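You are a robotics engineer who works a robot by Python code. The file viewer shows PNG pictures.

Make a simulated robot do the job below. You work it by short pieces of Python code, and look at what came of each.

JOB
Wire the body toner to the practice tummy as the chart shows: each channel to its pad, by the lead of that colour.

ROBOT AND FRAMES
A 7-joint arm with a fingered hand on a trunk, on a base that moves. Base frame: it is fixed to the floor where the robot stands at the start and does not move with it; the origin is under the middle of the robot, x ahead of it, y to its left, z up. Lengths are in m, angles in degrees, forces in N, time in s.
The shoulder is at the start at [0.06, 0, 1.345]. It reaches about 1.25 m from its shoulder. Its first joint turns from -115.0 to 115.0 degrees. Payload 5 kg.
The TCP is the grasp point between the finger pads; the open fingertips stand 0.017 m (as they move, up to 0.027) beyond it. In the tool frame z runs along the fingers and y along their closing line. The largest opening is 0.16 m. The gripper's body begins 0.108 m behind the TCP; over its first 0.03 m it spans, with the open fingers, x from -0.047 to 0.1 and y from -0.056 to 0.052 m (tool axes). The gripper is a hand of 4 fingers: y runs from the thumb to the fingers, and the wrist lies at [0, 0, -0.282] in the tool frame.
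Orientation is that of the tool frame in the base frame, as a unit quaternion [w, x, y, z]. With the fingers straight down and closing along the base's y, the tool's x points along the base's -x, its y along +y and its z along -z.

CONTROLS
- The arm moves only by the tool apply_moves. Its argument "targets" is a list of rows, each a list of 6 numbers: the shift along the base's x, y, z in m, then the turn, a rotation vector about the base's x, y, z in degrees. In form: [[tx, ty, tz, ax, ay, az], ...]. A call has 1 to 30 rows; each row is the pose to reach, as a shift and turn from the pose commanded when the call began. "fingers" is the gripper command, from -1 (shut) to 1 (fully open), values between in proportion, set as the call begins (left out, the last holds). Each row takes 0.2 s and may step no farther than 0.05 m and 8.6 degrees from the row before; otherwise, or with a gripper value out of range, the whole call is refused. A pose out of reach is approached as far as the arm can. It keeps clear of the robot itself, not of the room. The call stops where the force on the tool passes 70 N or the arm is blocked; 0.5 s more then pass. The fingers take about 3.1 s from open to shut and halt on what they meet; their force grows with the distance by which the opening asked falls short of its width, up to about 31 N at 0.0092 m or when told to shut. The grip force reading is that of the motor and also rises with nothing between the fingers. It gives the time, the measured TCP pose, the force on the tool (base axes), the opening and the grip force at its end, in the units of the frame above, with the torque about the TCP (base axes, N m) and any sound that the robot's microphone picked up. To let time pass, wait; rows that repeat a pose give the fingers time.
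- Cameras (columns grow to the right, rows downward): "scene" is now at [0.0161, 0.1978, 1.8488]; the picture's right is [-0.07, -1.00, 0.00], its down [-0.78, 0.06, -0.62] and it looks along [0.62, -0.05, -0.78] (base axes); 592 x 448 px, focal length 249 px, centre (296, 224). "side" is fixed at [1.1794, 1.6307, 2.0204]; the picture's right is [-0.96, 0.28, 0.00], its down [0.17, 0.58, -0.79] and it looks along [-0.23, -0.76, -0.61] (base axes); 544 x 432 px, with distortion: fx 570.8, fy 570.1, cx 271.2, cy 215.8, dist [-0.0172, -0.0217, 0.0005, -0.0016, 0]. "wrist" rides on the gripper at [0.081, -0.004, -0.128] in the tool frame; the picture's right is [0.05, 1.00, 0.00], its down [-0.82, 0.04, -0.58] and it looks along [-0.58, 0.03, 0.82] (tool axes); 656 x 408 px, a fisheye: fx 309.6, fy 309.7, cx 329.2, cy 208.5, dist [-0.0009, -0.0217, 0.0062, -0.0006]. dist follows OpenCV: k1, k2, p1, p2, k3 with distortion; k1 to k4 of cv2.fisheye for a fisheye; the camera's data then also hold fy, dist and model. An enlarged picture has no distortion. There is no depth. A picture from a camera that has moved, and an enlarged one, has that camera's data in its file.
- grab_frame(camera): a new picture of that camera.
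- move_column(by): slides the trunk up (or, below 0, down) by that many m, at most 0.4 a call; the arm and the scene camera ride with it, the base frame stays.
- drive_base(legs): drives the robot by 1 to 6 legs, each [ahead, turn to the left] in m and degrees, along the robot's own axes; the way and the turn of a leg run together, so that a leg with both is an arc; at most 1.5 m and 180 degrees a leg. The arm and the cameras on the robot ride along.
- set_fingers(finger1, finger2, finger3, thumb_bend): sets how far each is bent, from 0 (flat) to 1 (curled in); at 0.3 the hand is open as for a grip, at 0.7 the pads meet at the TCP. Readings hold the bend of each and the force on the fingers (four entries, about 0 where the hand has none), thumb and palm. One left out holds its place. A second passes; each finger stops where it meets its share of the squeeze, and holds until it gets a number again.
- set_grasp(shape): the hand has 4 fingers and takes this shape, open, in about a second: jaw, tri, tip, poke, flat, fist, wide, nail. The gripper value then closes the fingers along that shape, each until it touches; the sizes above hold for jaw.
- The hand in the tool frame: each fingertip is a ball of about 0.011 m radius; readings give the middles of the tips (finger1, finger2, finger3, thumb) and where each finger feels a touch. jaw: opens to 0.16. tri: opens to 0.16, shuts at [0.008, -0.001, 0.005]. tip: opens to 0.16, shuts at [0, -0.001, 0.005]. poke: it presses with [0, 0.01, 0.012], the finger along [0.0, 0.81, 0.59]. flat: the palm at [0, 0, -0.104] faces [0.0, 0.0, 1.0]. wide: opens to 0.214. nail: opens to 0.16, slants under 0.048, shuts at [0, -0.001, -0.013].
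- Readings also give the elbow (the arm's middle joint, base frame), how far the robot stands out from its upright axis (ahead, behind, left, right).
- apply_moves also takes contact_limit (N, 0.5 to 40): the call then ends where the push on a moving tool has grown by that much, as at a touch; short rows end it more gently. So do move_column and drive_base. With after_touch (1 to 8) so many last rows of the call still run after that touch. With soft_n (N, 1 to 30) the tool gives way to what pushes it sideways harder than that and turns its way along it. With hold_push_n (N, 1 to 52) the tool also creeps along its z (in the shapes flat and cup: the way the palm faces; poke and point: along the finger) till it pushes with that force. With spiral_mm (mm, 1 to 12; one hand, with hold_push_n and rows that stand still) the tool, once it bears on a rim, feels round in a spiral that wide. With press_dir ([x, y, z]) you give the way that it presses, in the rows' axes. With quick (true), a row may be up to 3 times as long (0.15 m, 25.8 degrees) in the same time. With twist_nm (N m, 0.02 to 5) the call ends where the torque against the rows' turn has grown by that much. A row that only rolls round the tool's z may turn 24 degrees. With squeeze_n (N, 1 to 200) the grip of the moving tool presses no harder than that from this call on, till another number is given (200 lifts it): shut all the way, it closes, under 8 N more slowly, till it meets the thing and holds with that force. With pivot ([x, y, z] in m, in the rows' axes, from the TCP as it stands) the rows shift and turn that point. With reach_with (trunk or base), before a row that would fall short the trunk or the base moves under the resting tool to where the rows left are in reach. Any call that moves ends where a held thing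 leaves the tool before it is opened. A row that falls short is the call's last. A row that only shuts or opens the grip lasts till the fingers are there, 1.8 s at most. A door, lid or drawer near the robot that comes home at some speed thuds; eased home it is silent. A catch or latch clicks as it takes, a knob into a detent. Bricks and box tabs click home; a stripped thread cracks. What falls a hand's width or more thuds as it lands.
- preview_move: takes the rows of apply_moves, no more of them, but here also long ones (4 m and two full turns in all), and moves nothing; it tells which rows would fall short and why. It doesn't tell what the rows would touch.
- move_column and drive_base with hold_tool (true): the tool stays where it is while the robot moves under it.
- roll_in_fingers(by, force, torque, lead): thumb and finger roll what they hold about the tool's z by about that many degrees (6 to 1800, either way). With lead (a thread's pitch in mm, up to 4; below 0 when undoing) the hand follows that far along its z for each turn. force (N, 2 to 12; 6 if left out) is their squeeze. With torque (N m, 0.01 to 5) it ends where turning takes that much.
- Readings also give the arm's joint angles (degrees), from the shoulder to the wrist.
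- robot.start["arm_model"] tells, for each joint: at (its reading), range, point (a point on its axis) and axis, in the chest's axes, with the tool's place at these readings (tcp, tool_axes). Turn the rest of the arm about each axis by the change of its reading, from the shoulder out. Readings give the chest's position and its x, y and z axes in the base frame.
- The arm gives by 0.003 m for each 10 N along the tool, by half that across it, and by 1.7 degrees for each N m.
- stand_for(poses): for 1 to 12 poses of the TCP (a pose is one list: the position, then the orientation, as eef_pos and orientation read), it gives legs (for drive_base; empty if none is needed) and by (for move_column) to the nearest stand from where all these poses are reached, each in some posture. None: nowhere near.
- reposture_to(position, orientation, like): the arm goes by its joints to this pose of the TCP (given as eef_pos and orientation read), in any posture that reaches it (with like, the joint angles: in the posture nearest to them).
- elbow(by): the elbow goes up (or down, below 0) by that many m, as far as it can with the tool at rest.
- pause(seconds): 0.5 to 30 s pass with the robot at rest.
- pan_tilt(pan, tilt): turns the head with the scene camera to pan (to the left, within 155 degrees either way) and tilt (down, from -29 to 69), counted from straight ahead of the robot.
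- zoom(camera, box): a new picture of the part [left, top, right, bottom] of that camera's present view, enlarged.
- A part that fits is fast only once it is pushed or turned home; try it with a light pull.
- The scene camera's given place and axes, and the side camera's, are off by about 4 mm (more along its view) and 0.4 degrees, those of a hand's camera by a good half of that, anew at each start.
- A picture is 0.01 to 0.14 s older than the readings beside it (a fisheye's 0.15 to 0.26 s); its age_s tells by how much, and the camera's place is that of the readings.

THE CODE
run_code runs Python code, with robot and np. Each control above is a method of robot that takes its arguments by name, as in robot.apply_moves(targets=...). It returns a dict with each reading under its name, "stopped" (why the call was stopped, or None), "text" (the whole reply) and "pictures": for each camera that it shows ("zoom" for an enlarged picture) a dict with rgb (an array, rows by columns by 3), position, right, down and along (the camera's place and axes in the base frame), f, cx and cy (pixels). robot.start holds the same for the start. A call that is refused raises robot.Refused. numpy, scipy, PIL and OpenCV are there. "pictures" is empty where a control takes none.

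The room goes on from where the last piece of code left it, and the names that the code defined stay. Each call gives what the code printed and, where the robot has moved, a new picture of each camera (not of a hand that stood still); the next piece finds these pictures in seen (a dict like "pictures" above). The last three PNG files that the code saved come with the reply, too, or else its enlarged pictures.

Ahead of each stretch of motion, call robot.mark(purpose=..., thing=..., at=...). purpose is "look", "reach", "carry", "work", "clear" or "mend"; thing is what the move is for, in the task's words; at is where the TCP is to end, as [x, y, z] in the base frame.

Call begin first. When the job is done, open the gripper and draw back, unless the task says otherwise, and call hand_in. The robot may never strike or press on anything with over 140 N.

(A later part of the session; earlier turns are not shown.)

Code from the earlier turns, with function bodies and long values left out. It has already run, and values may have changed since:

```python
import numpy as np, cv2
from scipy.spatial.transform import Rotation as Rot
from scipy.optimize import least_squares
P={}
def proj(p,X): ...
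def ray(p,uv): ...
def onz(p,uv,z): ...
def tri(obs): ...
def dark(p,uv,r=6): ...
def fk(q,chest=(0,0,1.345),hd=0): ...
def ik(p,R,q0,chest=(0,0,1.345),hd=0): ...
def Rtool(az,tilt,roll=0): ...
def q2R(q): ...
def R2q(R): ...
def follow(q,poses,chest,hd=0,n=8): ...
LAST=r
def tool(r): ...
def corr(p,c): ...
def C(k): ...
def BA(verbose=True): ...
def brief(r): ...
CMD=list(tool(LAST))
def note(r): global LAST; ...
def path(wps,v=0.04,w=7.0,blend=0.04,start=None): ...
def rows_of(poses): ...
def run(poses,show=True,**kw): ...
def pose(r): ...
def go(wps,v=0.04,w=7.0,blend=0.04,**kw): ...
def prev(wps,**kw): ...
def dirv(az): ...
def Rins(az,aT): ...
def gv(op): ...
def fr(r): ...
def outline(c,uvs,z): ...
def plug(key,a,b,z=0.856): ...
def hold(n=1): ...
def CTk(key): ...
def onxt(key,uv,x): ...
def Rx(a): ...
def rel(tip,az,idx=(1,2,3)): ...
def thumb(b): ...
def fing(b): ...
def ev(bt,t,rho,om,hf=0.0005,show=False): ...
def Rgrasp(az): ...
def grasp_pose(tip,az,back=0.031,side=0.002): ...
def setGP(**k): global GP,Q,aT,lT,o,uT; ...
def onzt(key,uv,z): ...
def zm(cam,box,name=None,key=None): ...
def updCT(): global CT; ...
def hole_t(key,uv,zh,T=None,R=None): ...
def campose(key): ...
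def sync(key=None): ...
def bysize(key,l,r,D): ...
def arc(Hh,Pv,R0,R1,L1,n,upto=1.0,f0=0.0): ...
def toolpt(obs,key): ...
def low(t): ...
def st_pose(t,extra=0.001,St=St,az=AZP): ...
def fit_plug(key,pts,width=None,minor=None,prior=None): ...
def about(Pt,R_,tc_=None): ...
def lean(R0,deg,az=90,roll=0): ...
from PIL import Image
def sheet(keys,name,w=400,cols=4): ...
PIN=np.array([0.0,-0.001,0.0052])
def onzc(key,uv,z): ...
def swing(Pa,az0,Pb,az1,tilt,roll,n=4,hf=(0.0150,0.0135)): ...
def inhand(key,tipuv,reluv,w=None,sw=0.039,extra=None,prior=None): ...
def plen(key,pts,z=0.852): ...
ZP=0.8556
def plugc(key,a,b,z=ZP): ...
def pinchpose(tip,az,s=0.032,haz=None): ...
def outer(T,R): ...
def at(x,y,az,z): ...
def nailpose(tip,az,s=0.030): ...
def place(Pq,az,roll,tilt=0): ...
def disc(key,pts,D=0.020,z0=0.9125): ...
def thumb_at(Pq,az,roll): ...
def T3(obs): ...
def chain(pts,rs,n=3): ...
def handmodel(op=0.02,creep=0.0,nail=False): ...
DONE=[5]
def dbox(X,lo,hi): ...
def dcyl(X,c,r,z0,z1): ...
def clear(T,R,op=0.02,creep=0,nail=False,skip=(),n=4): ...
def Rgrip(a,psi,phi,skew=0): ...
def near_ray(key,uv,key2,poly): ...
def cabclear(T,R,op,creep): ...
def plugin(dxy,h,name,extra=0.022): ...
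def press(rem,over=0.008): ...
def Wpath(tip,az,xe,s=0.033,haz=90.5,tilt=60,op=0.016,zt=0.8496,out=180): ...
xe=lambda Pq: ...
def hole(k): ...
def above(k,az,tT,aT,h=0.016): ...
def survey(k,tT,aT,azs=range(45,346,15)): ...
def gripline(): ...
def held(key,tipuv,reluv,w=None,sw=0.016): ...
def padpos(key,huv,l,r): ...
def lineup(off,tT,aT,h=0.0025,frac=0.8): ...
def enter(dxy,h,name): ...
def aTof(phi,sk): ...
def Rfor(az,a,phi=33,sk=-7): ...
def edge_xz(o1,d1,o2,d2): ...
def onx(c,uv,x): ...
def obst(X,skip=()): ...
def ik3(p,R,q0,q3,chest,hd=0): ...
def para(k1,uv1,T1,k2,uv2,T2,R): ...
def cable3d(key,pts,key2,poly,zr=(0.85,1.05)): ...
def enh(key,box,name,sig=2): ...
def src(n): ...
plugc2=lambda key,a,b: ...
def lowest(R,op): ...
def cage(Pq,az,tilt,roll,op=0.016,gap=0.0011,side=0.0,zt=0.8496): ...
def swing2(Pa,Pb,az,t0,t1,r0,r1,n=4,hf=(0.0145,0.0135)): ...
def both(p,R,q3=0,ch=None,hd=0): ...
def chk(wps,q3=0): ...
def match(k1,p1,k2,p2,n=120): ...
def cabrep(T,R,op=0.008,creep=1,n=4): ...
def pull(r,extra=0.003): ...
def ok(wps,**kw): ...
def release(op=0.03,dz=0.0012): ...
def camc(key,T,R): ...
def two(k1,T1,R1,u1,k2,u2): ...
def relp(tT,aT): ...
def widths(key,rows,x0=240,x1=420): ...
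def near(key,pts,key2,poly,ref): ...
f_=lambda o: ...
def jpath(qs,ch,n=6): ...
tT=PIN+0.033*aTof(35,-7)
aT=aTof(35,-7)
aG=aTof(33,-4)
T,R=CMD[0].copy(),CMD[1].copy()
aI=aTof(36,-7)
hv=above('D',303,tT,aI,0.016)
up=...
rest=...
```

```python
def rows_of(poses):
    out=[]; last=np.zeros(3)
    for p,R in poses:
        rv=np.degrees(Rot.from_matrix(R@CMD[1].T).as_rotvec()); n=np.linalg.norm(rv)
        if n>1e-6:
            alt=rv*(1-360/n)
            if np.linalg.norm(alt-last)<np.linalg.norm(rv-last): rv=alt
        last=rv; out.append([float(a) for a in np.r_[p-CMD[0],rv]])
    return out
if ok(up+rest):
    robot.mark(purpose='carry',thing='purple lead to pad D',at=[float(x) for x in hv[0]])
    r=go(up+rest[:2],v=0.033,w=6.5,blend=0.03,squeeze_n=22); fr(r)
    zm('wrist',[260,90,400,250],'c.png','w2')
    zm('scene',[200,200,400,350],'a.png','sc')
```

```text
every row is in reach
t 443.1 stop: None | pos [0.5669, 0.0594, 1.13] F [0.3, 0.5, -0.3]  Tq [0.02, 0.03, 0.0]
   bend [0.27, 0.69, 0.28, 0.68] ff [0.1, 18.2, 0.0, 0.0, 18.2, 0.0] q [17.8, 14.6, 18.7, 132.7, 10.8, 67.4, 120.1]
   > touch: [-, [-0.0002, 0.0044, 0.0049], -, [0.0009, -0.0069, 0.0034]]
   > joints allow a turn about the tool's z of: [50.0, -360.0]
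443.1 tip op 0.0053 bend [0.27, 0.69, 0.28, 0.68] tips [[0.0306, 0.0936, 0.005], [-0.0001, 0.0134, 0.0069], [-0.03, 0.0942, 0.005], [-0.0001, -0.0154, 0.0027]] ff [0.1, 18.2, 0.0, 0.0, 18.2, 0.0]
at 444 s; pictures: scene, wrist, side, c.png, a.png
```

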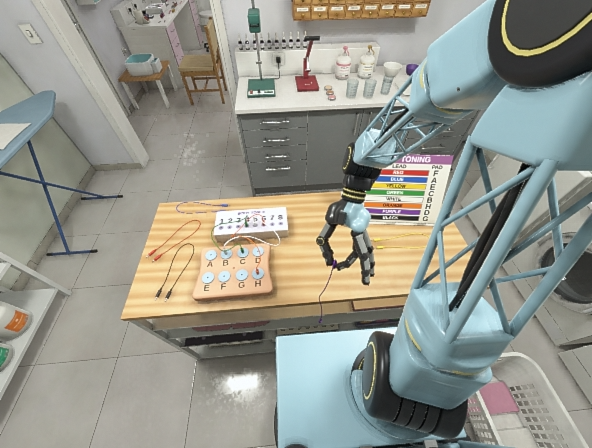

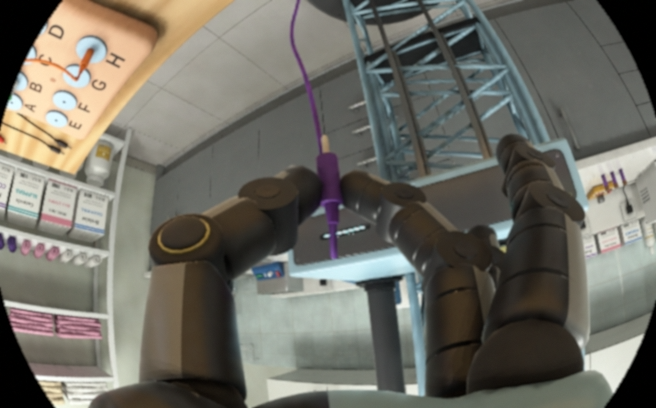

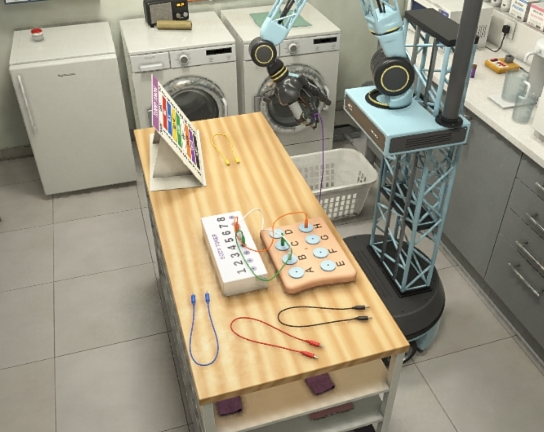

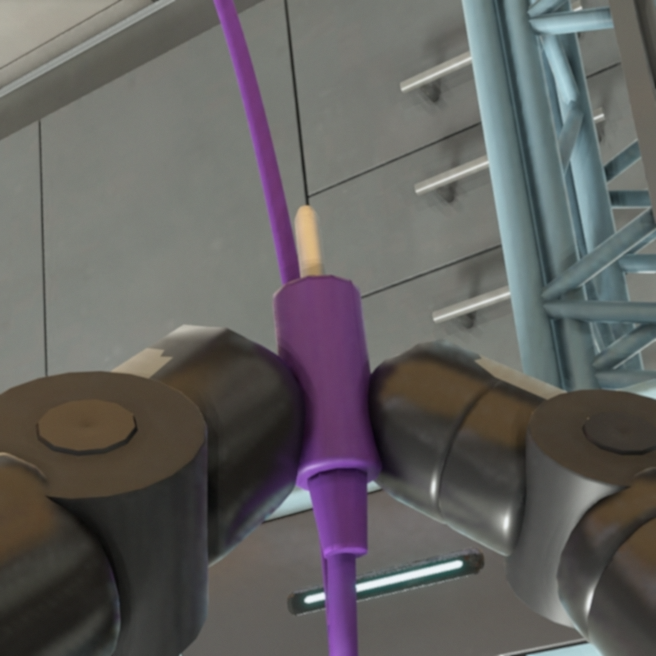

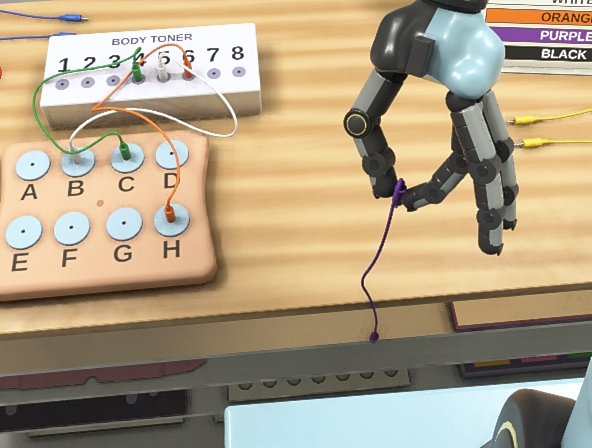

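```python
print([onz(C('sc'),(374,337),z).round(3) for z in (0.70,0.74,0.78)])
tT,aT=held('w2',(306,206),(346,553),w=86,sw=0.018)
aI=aT.copy()
hv=above('D',303,tT,aI,0.012)
wps=[(hv[0]+[-0.02,-0.055,0.015],Rins(305,aI)),hv]
print(clear(*above('D',303,tT,aI,-0.0155),0.008,1))
if ok(wps):
    r=go(wps,v=0.025,w=6,blend=0.03); fr(r)
    zm('wrist',[270,80,390,240],'c.png','w2')
    zm('side',[265,218,305,253],'b.png','dz')
    zm('scene',[200,200,400,350],'a.png','sc')
```

```text
[array([0.566, 0.046, 0.7  ]), array([0.553, 0.052, 0.74 ]), array([0.54 , 0.057, 0.78 ])]
tip [ 0.0191 -0.0047  0.0302] phi 36.1 skew -7.8 s 32.4 res [0.7 1.9] G [ 0.0006 -0.0012  0.0038]
[(1.0, 'th', 'pads'), (5.5, 'f2', 'pads'), (6.0, 'th', 'tummy'), (10.5, 'f2', 'tummy')]
every row is in reach
t 452.9 stop: None | pos [0.7738, 0.3056, 0.9439] F [0.8, 0.5, 0.3]  Tq [0.01, 0.03, -0.01]
   bend [0.28, 0.69, 0.27, 0.68] ff [0.1, 10.2, 0.0, 0.0, 10.0, 0.1] q [-3.0, 49.3, 19.3, 102.8, 20.7, 51.7, 146.4]
   > touch: [-, [-0.0005, 0.0045, 0.0056], -, [0.0014, -0.0066, 0.0052]]
   > joints allow a turn about the tool's z of: [50.0, -360.0]
452.9 tip op 0.0047 bend [0.28, 0.69, 0.27, 0.68] tips [[0.0306, 0.0936, 0.005], [-0.0001, 0.0134, 0.0069], [-0.0298, 0.0954, 0.0045], [-0.0008, -0.0161, 0.0047]] ff [0.1, 10.2, 0.0, 0.0, 10.0, 0.1]
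at 455 s; pictures: scene, wrist, side, c.png, b.png, a.png
```

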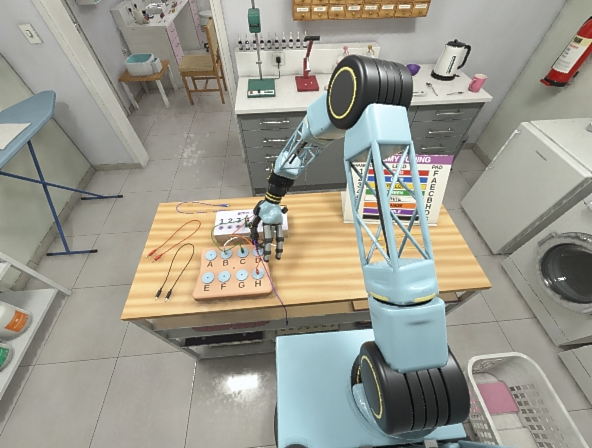

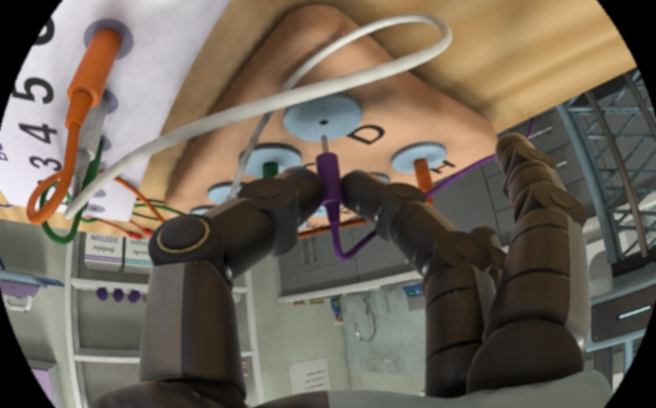

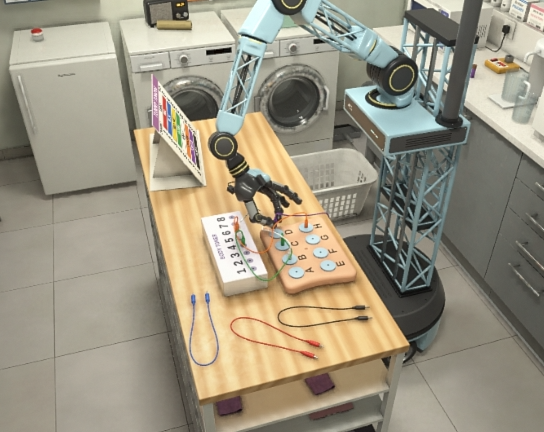

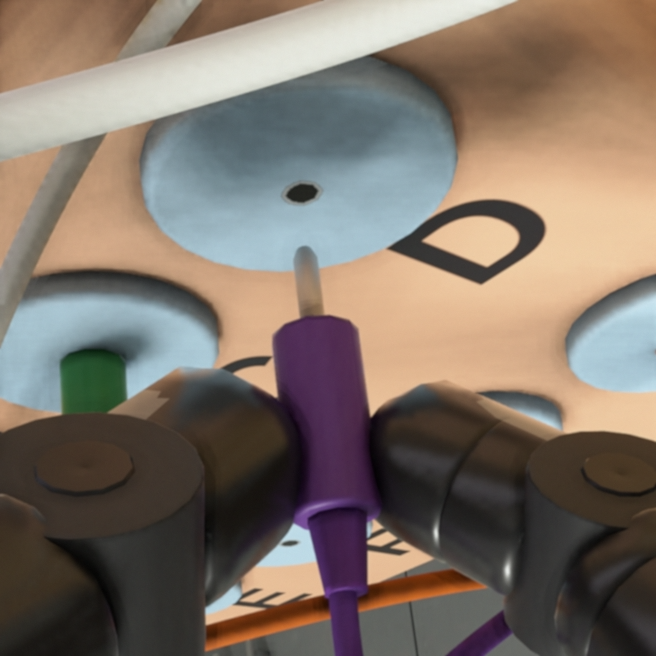

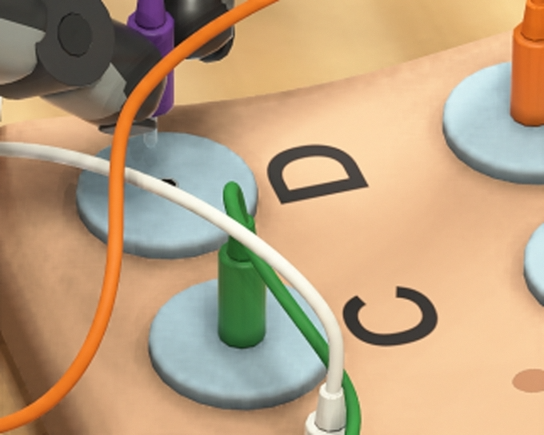

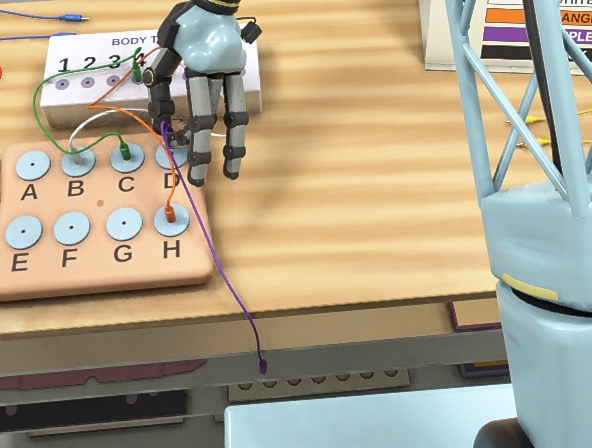

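```python
tT,aT=held('w2',(305,245),(346,595),w=86,sw=0.018)
T,R=CMD
Hh=padpos('w2',(301,192),(140,180),(457,150)); tw=T+R@tT
print('hole',Hh,'off mm',(tw-Hh)*1e3,'axis',R@aT)
a=T3([('w2',(305,245)),('dz',(151,146))]); b=T3([('w2',(301,192)),('dz',(167,185))]); print((a-b)*1e3)
print((tw-onzc('w2',(301,192),0.8965))*1e3)
```

```text
tip [ 0.0197 -0.0049  0.0298] phi 38.3 skew -8.1 s 31.2 res [0.5 1.6] G [ 0.0009 -0.0011  0.0052]
hole [0.7666 0.312  0.8967] off mm [ 3.3788 -3.0977 11.6586] axis [ 0.0275 -0.0261 -0.9993]
[0.7718 0.3055 0.9069] [0.0007 0.0007]
[0.7685 0.3082 0.8954] [0.0005 0.0005]
[ 3.2999 -2.7561 11.414 ]
[ 3.6006 -3.3288 11.8758]
at 455 s; pictures: none, as the robot has not moved
```

```python
r=lineup([0.0033,-0.0029,0.0115],tT,aTof(38.3,-6.3),h=0.003,frac=0.9)
zm('wrist',[295,100,360,165],'c.png','w3')
zm('side',[268,225,290,245],'b.png','dz')
```

```text
t 458.8 stop: None | pos [0.772, 0.3085, 0.935] F [-1.1, 0.0, 0.1]  Tq [-0.02, 0.02, -0.01]
   bend [0.27, 0.69, 0.27, 0.68] ff [0.0, 11.1, 0.0, 0.1, 10.9, 0.1] q [-0.7, 50.8, 21.5, 103.2, 21.1, 50.5, 144.4]
   > touch: [-, [-0.0003, 0.005, 0.0058], -, [0.0015, -0.0074, 0.0036]]
   > joints allow a turn about the tool's z of: [50.0, -360.0]
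at 460 s; pictures: scene, wrist, side, c.png, b.png
```

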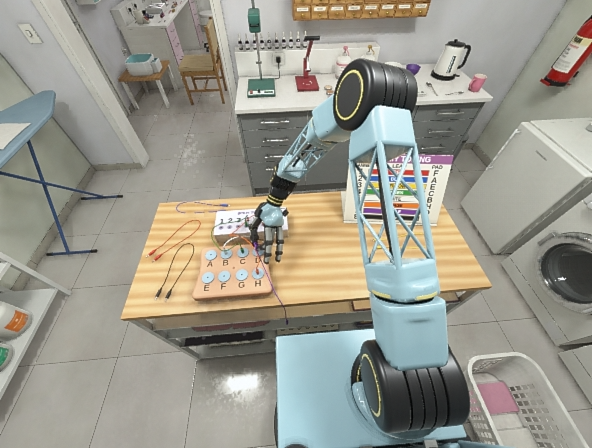

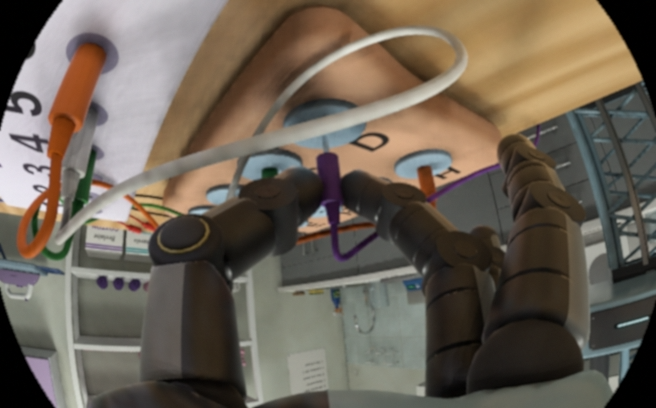

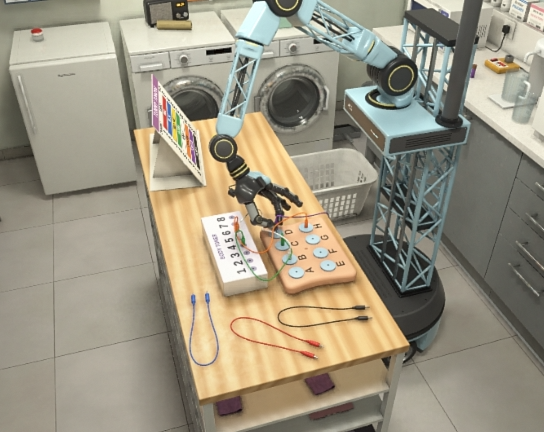

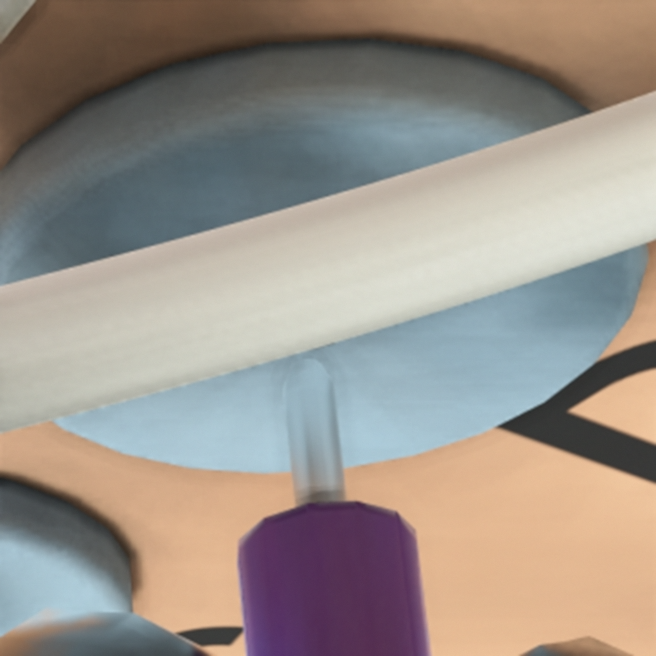

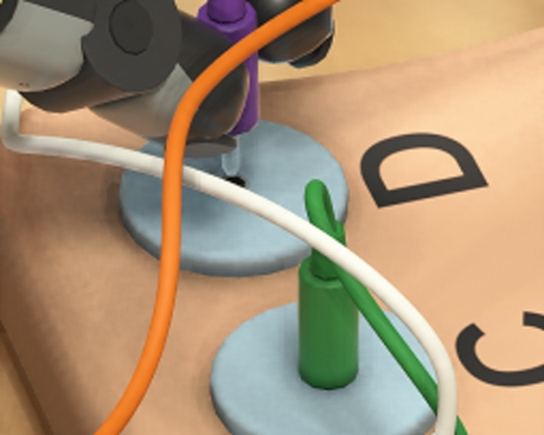

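```python
T,R=CMD; tw=T+R@tT
pts=[(55,418),(150,458),(290,472),(420,455),(500,428),(600,358),(640,285)]
def fitc(key,pts,z):
    X=np.array([onzc(key,p,z)[:2] for p in pts]); s=least_squares(lambda x:np.linalg.norm(X-x[:2],axis=1)-x[2],np.r_[X.mean(0),0.02]); return s.x
cc=fitc('w3',pts,0.8965); print(cc,(tw[:2]-cc[:2])*1e3,tw[2])
uvh=proj(CTk('w3'),R.T@(np.r_[cc[:2],0.8965]-T))[0]; print(uvh)
a=T3([('w3',(311,358)),('dz',(231,177))]); b=T3([('w3',uvh),('dz',(234,185))]); print((a-b)*1e3)
Image.fromarray(P['dz']['rgb'][130:220,190:280]).resize((720,720),Image.BICUBIC).save('b.png')
```

```text
[0.7653 0.3116 0.022 ] [1.3361 0.2508] 0.8998757976177287
[315.8298 319.0446]
[0.7684 0.308  0.8979] [0.0013 0.0013]
[0.7678 0.3076 0.8951] [0.0011 0.0011]
[0.6131 0.457  2.801 ]
at 460 s; pictures: b.png
```

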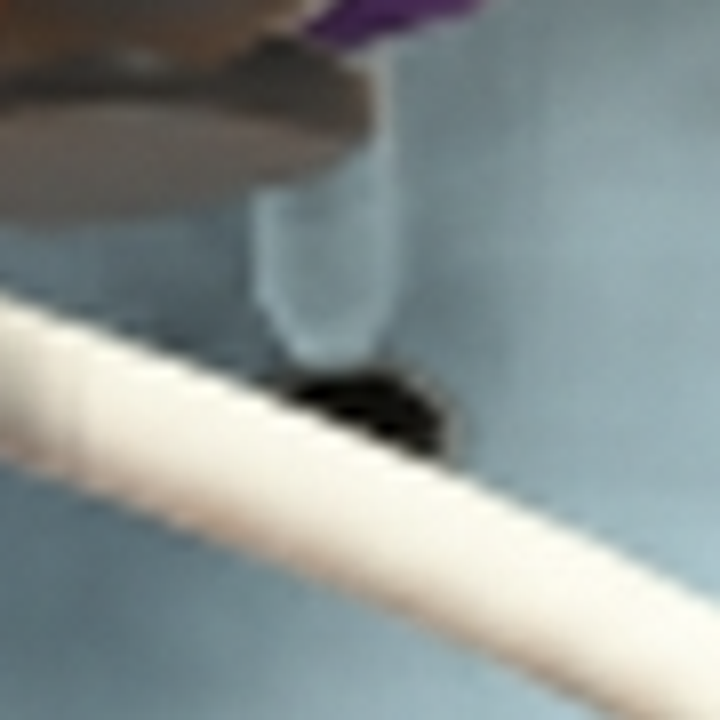

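```python
r,dep=enter([-0.0007,-0.0003],0.0028,'purple plug into pad D')
if not r['stopped'] and abs(r['wrist_force'][2])<2:
    r=press(0.010,0.0078)
    if 'snap' in r['text']:
        robot.mark(purpose='work',thing='purple plug in pad D: light pull',at=[float(x) for x in CMD[0]+[0,0,0.007]])
        r=pull(r)
zm('wrist',[270,80,390,240],'c.png','w2')
zm('side',[268,225,290,245],'b.png','dz')
```

```text
t 461.9 stop: None | pos [0.7682, 0.308, 0.9296] F [0.9, 0.0, 1.0]  Tq [0.02, -0.03, 0.02]
   bend [0.27, 0.69, 0.27, 0.68] ff [0.0, 11.0, 0.0, 0.0, 12.3, 0.0] q [-0.7, 51.2, 21.4, 103.5, 21.3, 49.8, 144.0]
   > touch: [-, [-0.0006, 0.0048, 0.0051], -, [0.0004, -0.0069, 0.0042]]
   > joints allow a turn about the tool's z of: [50.0, -360.0]
depth 4.0 mm [0.0, 11.0, 0.0, 0.0, 12.3, 0.0]
t 463.6 stop: None | pos [0.7696, 0.3081, 0.9163] F [-0.3, 2.1, 15.5]  Tq [0.03, -0.02, 0.01]
   bend [0.27, 0.69, 0.27, 0.68] ff [0.1, 24.5, 0.1, 0.0, 26.4, 0.0] q [-0.9, 52.6, 21.1, 102.9, 21.3, 49.2, 143.4]
   > touch: [-, [0.0008, 0.0065, 0.0056], -, [0.0009, -0.006, 0.0028]]
   > joints allow a turn about the tool's z of: [50.0, -360.0]
   > heard: snap
463.6 tip op 0.0058 bend [0.27, 0.69, 0.27, 0.68] tips [[0.0303, 0.094, 0.0047], [-0.0009, 0.0113, 0.007], [-0.0298, 0.0954, 0.0045], [0.0003, -0.0145, 0.0028]] ff [0.1, 24.5, 0.1, 0.0, 26.4, 0.0]
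pull [1.5, 1.0, -8.8] None []
at 465 s; pictures: scene, wrist, side, c.png, b.png
```

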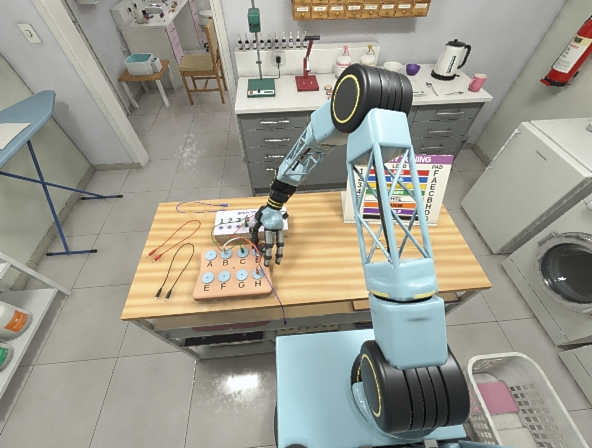

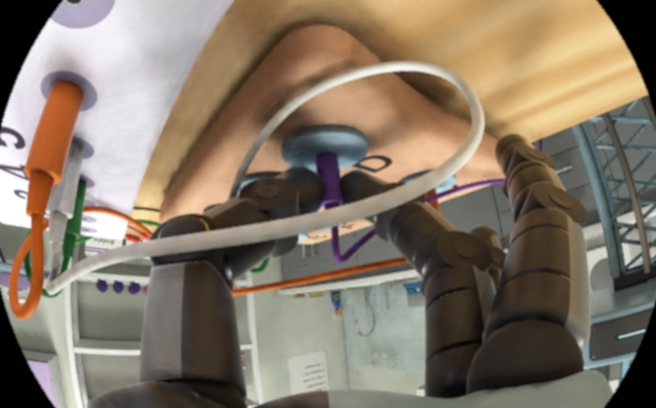

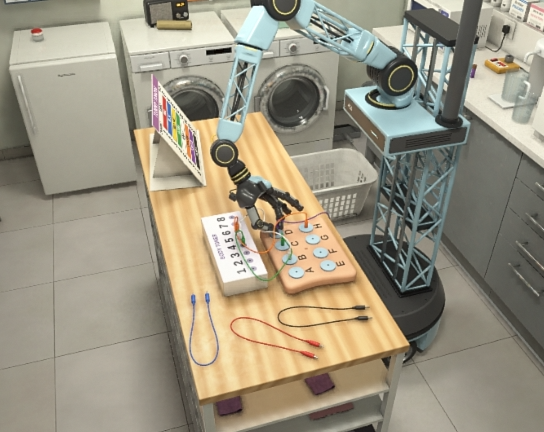

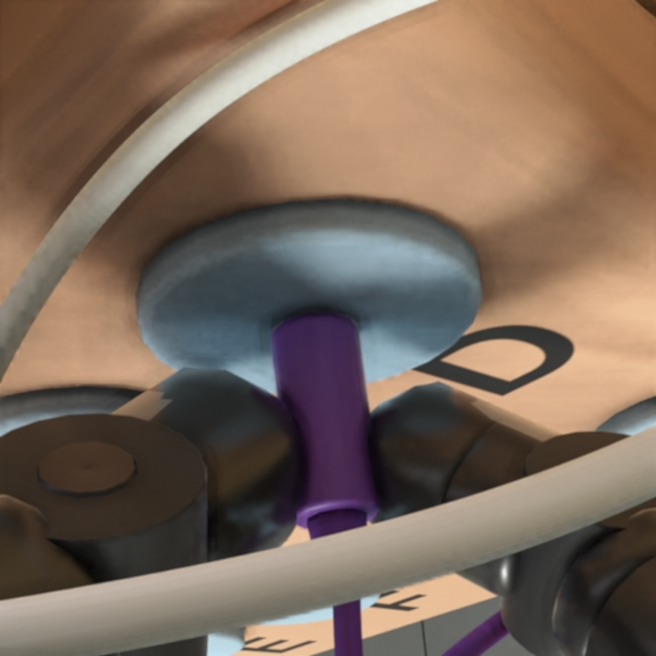

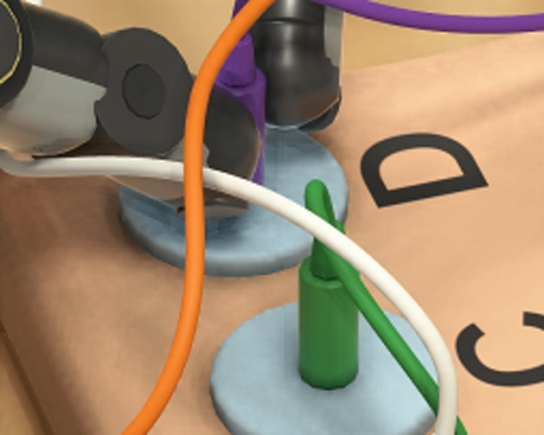

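```python
DONE.append('D')
def pull(r,extra=0.0035):
    f=r['wrist_force'][2]; T,R=CMD[0].copy(),CMD[1].copy(); up=max(f,0)*0.00036+extra
    r=run([(T+[0,0,d],R) for d in (up*0.5,up,up)],show=False); print('pull',r['wrist_force'],r['stopped'],[l for l in r['text'].split('\n') if 'heard' in l]); return r
print('chart foot',[onz(C('sp'),uv,0.852).round(3) for uv in ((0,15),(250,24),(507,33))])
print('yellow',[onz(C('dp'),uv,ZP).round(4) for uv in ((234,319),(209,271),(166,331),(141,283))])
T,R=CMD[0].copy(),CMD[1].copy()
tipY=np.array([0.770,-0.171,ZP]); Rv=Rtool(96,0,0)
Tv=tipY-0.049*dirv(92)-Rv@PIN; Tv[2]=0.8496+0.0195
hov=(Tv+[0,0,0.028],Rv)
wps=[(T-R[:,2]*0.05+[0,0,0.008],R),(np.array([0.79,0.2,1.05]),Rins(330,aTof(25,0))),(np.array([0.75,-0.06,1.0]),Rins(55,aTof(6,0))),hov]
print(min(clear(p,R_,0.03,n=1,skip=('table',))[0] for p,R_ in path(wps)[6:]))
chk(wps); ok(wps)
```

```text
chart foot [array([ 0.91 , -0.148,  0.852]), array([ 0.888, -0.318,  0.852]), array([ 0.866, -0.492,  0.852])]
yellow [array([ 0.7694, -0.172 ,  0.8556]), array([ 0.7706, -0.2257,  0.8556]), array([ 0.8087, -0.1708,  0.8556]), array([ 0.8107, -0.2242,  0.8556])]
(7.8, 'f3', 'chart')
[0.79 0.29 0.97] [[-14, 46, 0, 102, 37, 61, 131], [-14, 46, 0, 102, -143, -61, -49]]
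[0.79 0.2  1.05] [[-13, 34, 0, 107, 19, 60, 120], [-13, 34, 0, 107, -161, -60, -60]]
[ 0.75 -0.06  1.  ] [[4, 26, 0, 128, -10, 30, 40], [4, 26, 0, 128, 170, -30, -140]]
[ 0.77 -0.22  0.9 ] [[24, 40, 0, 120, 0, 20, -29], [24, 40, 0, 120, 180, -20, 151]]
every row is in reach
at 465 s; pictures: scene, wrist, side
```

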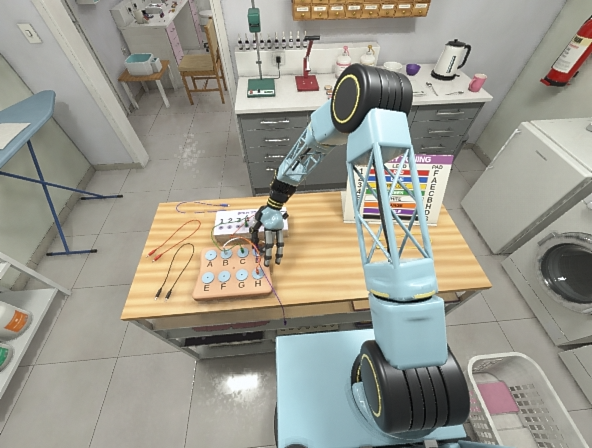

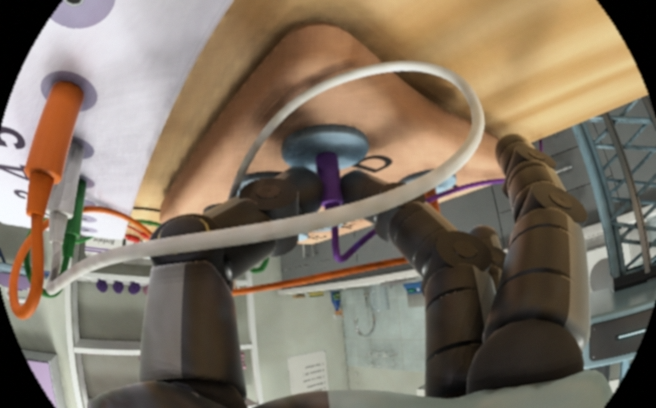

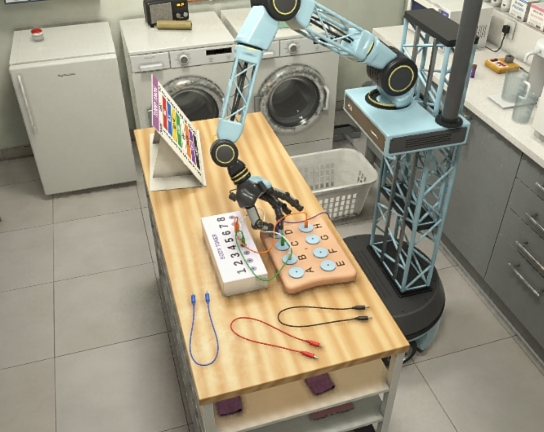

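```python
zm('side',[135,60,235,200],'b.png','dc')
zm('scene',[400,140,470,230],'a.png','sch')
```

```text
at 465 s; pictures: b.png, a.png
```

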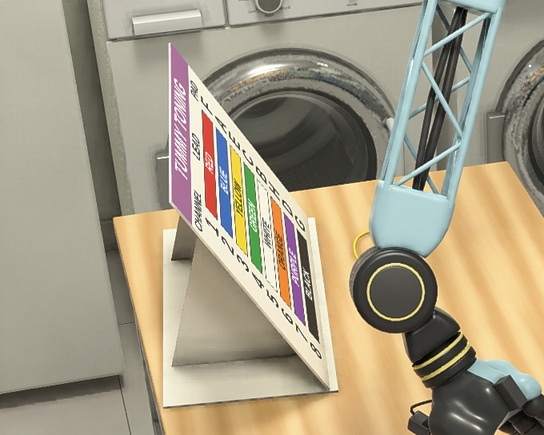

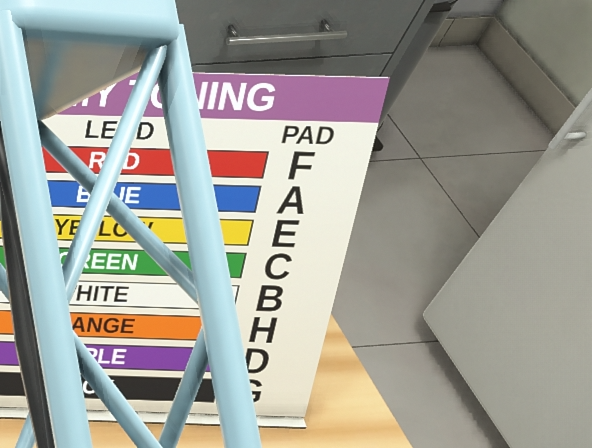

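```python
TR=T3([('dc',(170,43)),('sch',(389,77))]); BR=T3([('dc',(307,221)),('sch',(304,417))]); BL=onz(C('dc'),(329,389),BR[2]); print(BL)
nC=np.cross(TR-BR,BL-BR); nC/=np.linalg.norm(nC); nC*=np.sign(-nC[0]); print(nC)
uC=(BL-BR)/np.linalg.norm(BL-BR)
_obst2=obst
def obst(X,skip=()):
    D=_obst2(X,skip)
    if 'chart' in D:
        d=np.stack([(X-BR)@nC,(X-BL)@uC-0.005,X[:,2]-TR[2]],1)
        D['chart']=np.where(d.max(1)>0,np.linalg.norm(np.maximum(d,0),axis=1),d.max(1))
    return D
for yaw in (92,100,110):
    Rv=Rtool(yaw,0,0); Tv=tipY-0.049*dirv(92)-Rv@PIN; Tv[2]=0.8496+0.0195; print(clear(Tv,Rv,0.002,n=5))
```

```text
[ 1.0251 -0.511   1.1159] [0.0006 0.0006]
[ 0.8773 -0.494   0.8505] [0.0022 0.0022]
[ 0.9268 -0.0842  0.8505]
[-0.8661  0.1047  0.4888]
[(-0.4, 'f2', 'table'), (-0.2, 'th', 'table'), (11.9, 'f3', 'chart'), (20.0, 'f1', 'chart'), (22.1, 'f1', 'table')]
[(-0.4, 'f2', 'table'), (-0.2, 'th', 'table'), (11.8, 'f3', 'chart'), (22.1, 'f1', 'table'), (22.1, 'f3', 'table')]
[(-0.4, 'f2', 'table'), (-0.2, 'th', 'table'), (14.7, 'f3', 'chart'), (22.1, 'f1', 'table'), (22.1, 'f3', 'table')]
at 465 s; pictures: none, as the robot has not moved
```

```python
Rv=Rtool(98,0,0); Tv=tipY-0.052*dirv(91.3)-Rv@PIN; Tv[2]=0.8496+0.0195
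hov=(Tv+[-0.002,0,0.026],Rv)
wps=[(T-R[:,2]*0.05+[0,0,0.008],R),(np.array([0.78,0.2,1.05]),Rins(330,aTof(25,0))),(np.array([0.73,-0.06,1.0]),Rins(55,aTof(6,0))),(hov[0]+[-0.012,0.01,0.025],Rtool(94,0,0)),hov]
print(min(clear(p,R_,0.03,n=1,skip=('table',))[0] for p,R_ in path(wps)[6:]))
if ok(wps):
    robot.mark(purpose='clear',thing='purple plug in pad D',at=[float(x) for x in wps[0][0]])
    r=release(dz=0.0025)
    ps=path(wps,v=0.033,w=6.5,blend=0.03)
    r=run(ps[:4],show=False)
    robot.mark(purpose='reach',thing='yellow lead plug',at=[float(x) for x in Tv])
    r=run(ps[4:],fingers=gv(0.010)); fr(r)
    zm('wrist',[230,40,430,240],'c.png','w2')
    zm('side',[205,185,335,305],'b.png','dt')
    zm('scene',[190,200,320,340],'a.png','sc')
```

```text
(26.2, 'f3', 'chart')
every row is in reach
t 472.2 stop: None | pos [0.7732, -0.2249, 0.896] F [0.0, -0.6, 0.0]  Tq [0.01, 0.02, -0.02]
   bend [0.02, 0.68, 0.01, 0.67] ff [0.0, 0.1, 0.0, 0.0, 0.1, 0.0] q [48.9, 44.9, 30.2, 119.9, -48.4, 27.8, 10.6]
   > joints allow a turn about the tool's z of: [260.0, -200.0]
472.2 tip op 0.0099 bend [0.02, 0.68, 0.01, 0.67] tips [[0.0301, 0.1245, -0.0149], [-0.0002, 0.0157, 0.0056], [-0.0295, 0.1232, -0.0138], [-0.0002, -0.0172, 0.0042]] ff [0.0, 0.1, 0.0, 0.0, 0.1, 0.0]
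at 472 s; pictures: scene, wrist, side, c.png, b.png, a.png
```

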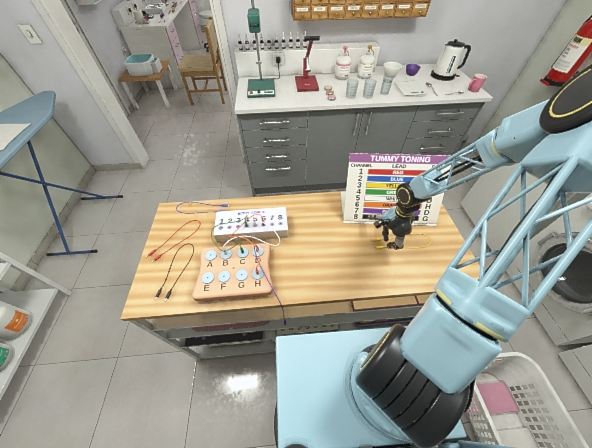

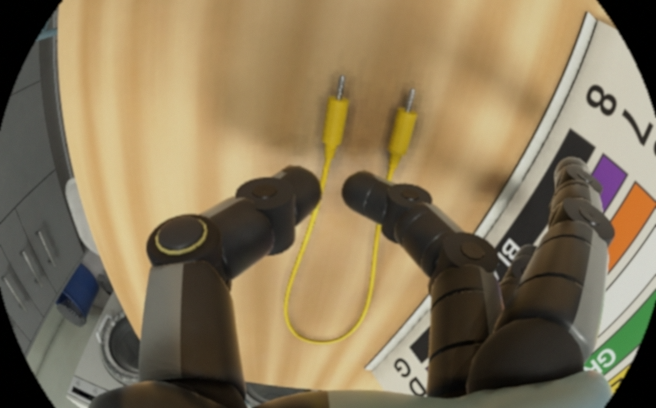

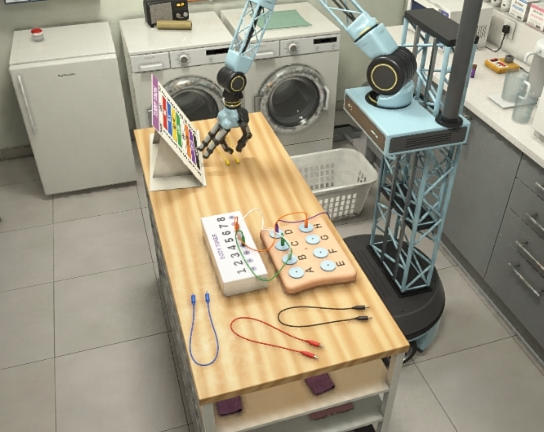

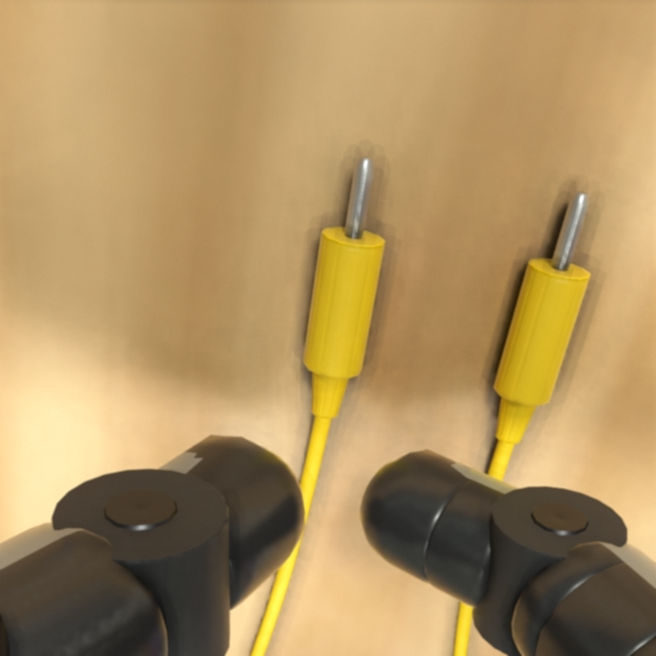

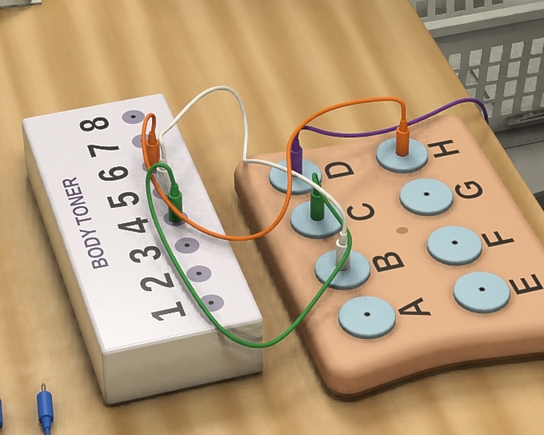

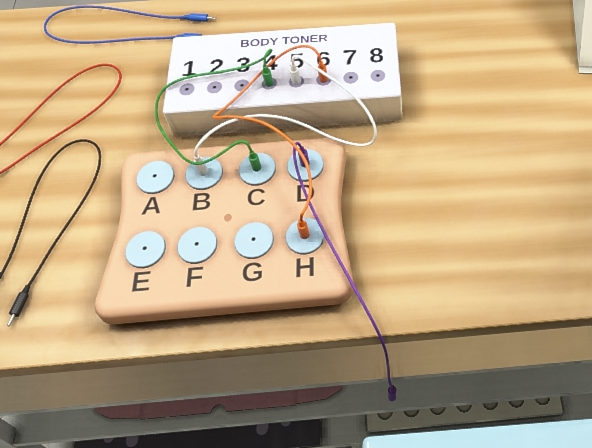

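```python
tip,az=plugc('w2',(367,157),(324,417)); print(np.linalg.norm(onzc('w2',(583,192),ZP)-tip),(tool(LAST)[0]-CMD[0])*1e3)
Rv=Rtool(96,0,0); Tv=tip-0.050*dirv(az)-Rv@np.array([0,-0.001,0.005]); Tv[2]=0.8496+0.0215
print(clear(Tv-[0,0,0.002],Rv,0.002,n=4))
r=go([(Tv,Rv)],v=0.012,contact_limit=5)
if not r['stopped']:
    r=run([(Tv,Rv)]*6,fingers=gv(0.002),hold_push_n=2); fr(r)
zm('wrist',[260,60,400,220],'c.png','w2')
```

```text
tip [ 0.7666 -0.1711  0.8556] az 92.3 len 0.0513
0.039757437165250174 [ 3.03   -2.0526  0.9   ]
[(-0.4, 'f2', 'table'), (-0.2, 'th', 'table'), (14.2, 'f3', 'chart'), (22.1, 'f1', 'table')]
t 473.7 stop: None | pos [0.7717, -0.2223, 0.8703] F [-0.4, -0.4, 0.2]  Tq [0.01, 0.01, -0.03]
   bend [0.02, 0.68, 0.01, 0.67] ff [0.0, 0.1, 0.1, 0.0, 0.1, 0.0] q [46.2, 46.8, 26.9, 119.7, -49.7, 25.0, 13.8]
   > joints allow a turn about the tool's z of: [260.0, -200.0]
t 475.4 stop: None | pos [0.7719, -0.2221, 0.8694] F [-0.8, 0.5, 0.9] [0.09, -0.5, 1.2] Tq [0.02, -0.04, 0.01]
   bend [0.09, 0.72, 0.09, 0.7] ff [0.1, 0.1, 0.1, 0.0, 0.1, 0.1] q [46.1, 46.8, 26.7, 119.7, -49.8, 24.8, 13.9]
   > joints allow a turn about the tool's z of: [260.0, -200.0]
475.4 tip op 0.0 bend [0.09, 0.72, 0.09, 0.7] tips [[0.0297, 0.1159, -0.0077], [0.0, 0.0062, 0.0057], [-0.0298, 0.1171, -0.0086], [0.0002, -0.0102, 0.0038]] ff [0.1, 0.1, 0.1, 0.0, 0.1, 0.1]
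at 475 s; pictures: scene, wrist, side, c.png
```

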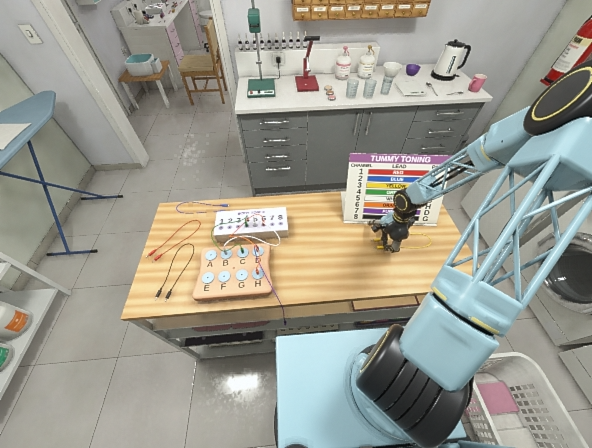

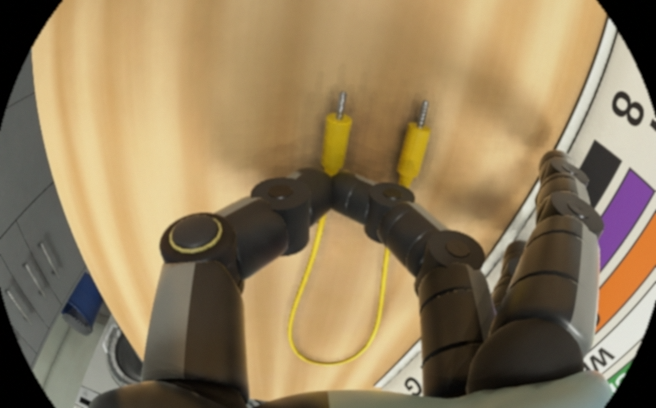

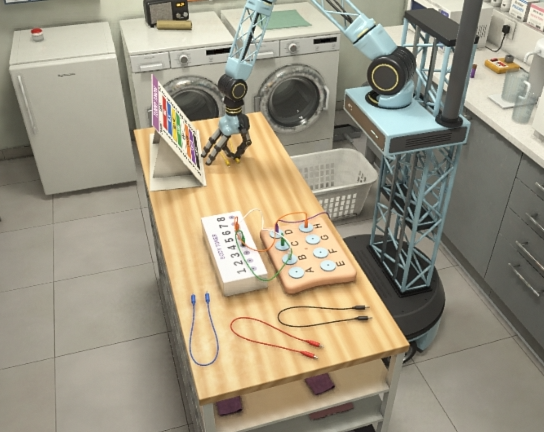

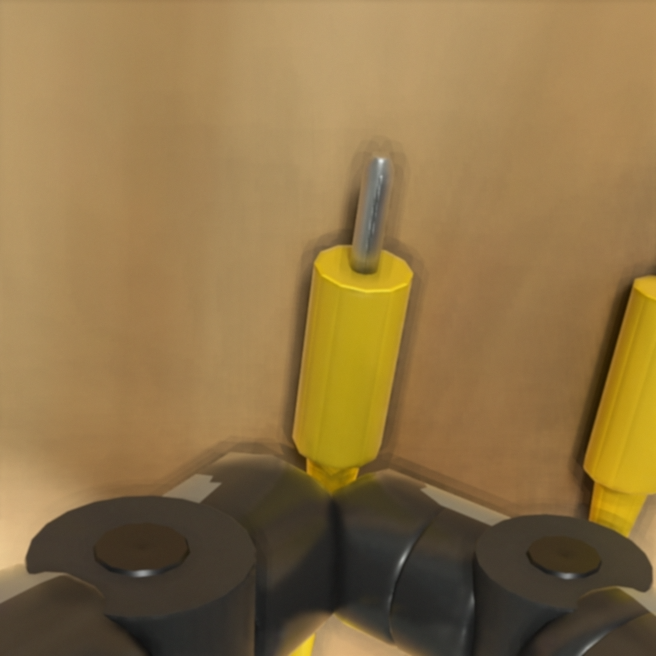

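```python
r=note(robot.set_fingers(finger1=0.01,finger2=0.71,finger3=0.01,thumb_bend=0.695)); brief(r); fr(r)
def dragpath(T0,yaw0,heads,step=0.008,L=0.09,lead=0.3,th0=None):
    """heads: [(length,heading)...] piecewise linear heading; the hand's yaw follows the trailing plug"""
    ss=np.r_[0,np.cumsum([h[0] for h in heads[1:]])]; hs=[h[1] for h in heads]
    n=int(np.ceil(ss[-1]/step)); ds=ss[-1]/n; p=np.array(T0,float); th=yaw0 if th0 is None else th0; yaw=yaw0; out=[]
    for i in range(n):
        h=np.interp((i+0.5)*ds,ss,hs); p=p+ds*dirv(h); th+=np.degrees(np.sin(np.radians(h-th))*ds/L)
        yaw+=np.clip(th+lead*(h-th)-yaw,-3,3); out.append((p.copy(),Rtool(yaw,0,0),yaw,th))
    return out
DP=dragpath(CMD[0],96,[(0,100),(0.03,118),(0.07,142),(0.11,146),(0.06,118),(0.09,97)],th0=92)
for p,R_,y,th in DP[::5]+DP[-1:]: print(p.round(3),round(y),round(th))
```

```text
t 476.7 stop: None | pos [0.7717, -0.2221, 0.869] F [-0.3, 0.1, 0.8] [0.17, 0.05, 0.84] Tq [-0.06, -0.02, 0.02]
   bend [0.01, 0.71, 0.01, 0.69] ff [0.0, 0.0, 0.1, 0.0, 0.3, 0.0] q [46.1, 46.9, 26.7, 119.7, -49.8, 24.8, 13.9]
   > touch: [-, -, -, [-0.008, -0.017, 0.0195]]
476.7 fingers op 0.1281 bend [0.01, 0.71, 0.01, 0.69] tips [[0.031, 0.1237, -0.014], [-0.0004, 0.0086, 0.0053], [-0.0306, 0.1251, -0.015], [-0.0001, -0.0149, 0.0044]] ff [0.0, 0.0, 0.1, 0.0, 0.3, 0.0]
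[ 0.77  -0.214  0.869] 96 93
[ 0.753 -0.178  0.869] 108 102
[ 0.727 -0.148  0.869] 120 112
[ 0.695 -0.124  0.869] 129 123
[ 0.663 -0.1    0.869] 135 131
[ 0.63  -0.077  0.869] 139 136
[ 0.601 -0.05   0.869] 135 136
[ 0.581 -0.016  0.869] 125 130
[0.568 0.022 0.869] 117 122
[0.562 0.054 0.869] 110 116
at 477 s; pictures: scene, wrist, side
```

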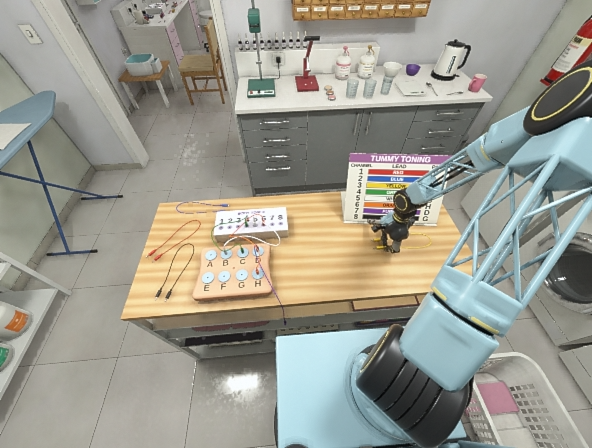

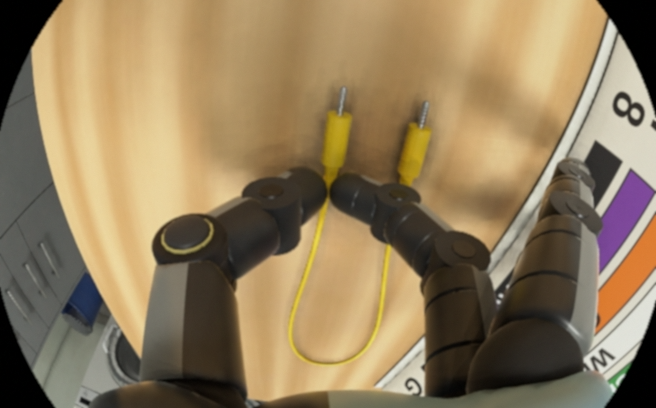

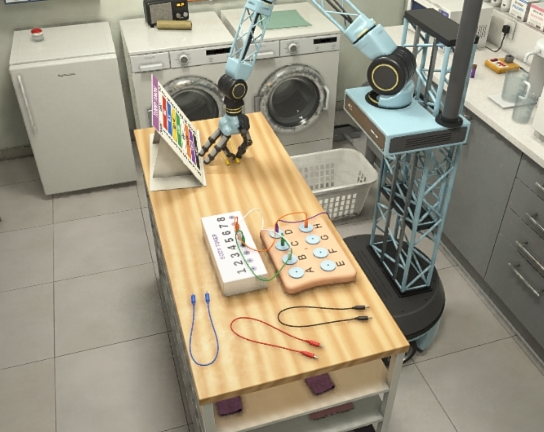

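```python
DP=dragpath(CMD[0],96,[(0,100),(0.03,118),(0.07,142),(0.078,144),(0.06,116),(0.10,95)],th0=92)
print(DP[-1][0],DP[-1][2:],len(DP))
robot.mark(purpose='work',thing='yellow plug: slide it to the table edge to get a grip',at=[float(x) for x in DP[-1][0]])
r=run([(p,R_) for p,R_,_,_ in DP[:12]],hold_push_n=1.5); fr(r); print(DP[11][0],CMD[0])
zm('wrist',[230,40,430,240],'c.png','w2')
```

```text
[0.5904 0.0476 0.8694] (np.float64(107.16446037011518), np.float64(112.02407959850342)) 43
t 479.8 stop: None | pos [0.7222, -0.1453, 0.8689] F [1.2, -1.8, 5.4]  Tq [-0.05, 0.03, 0.02]
   bend [0.01, 0.71, 0.01, 0.7] ff [0.1, 0.8, 0.0, 0.1, 5.3, 0.1] q [38.8, 43.1, 24.3, 130.1, -61.6, 18.9, 8.2]
   > touch: [-, [0.0034, 0.0018, 0.0089], -, [0.0026, -0.0124, 0.0179]]
   > joints allow a turn about the tool's z of: [290.0, -190.0]
479.8 fingers op 0.1265 bend [0.01, 0.71, 0.01, 0.7] tips [[0.031, 0.1237, -0.014], [-0.0004, 0.0086, 0.0053], [-0.0306, 0.1251, -0.015], [-0.0005, -0.0126, 0.0035]] ff [0.1, 0.8, 0.0, 0.1, 5.3, 0.1]
[ 0.7219 -0.1442  0.8694] [ 0.7222 -0.1453  0.8689]
at 480 s; pictures: scene, wrist, side, c.png
```

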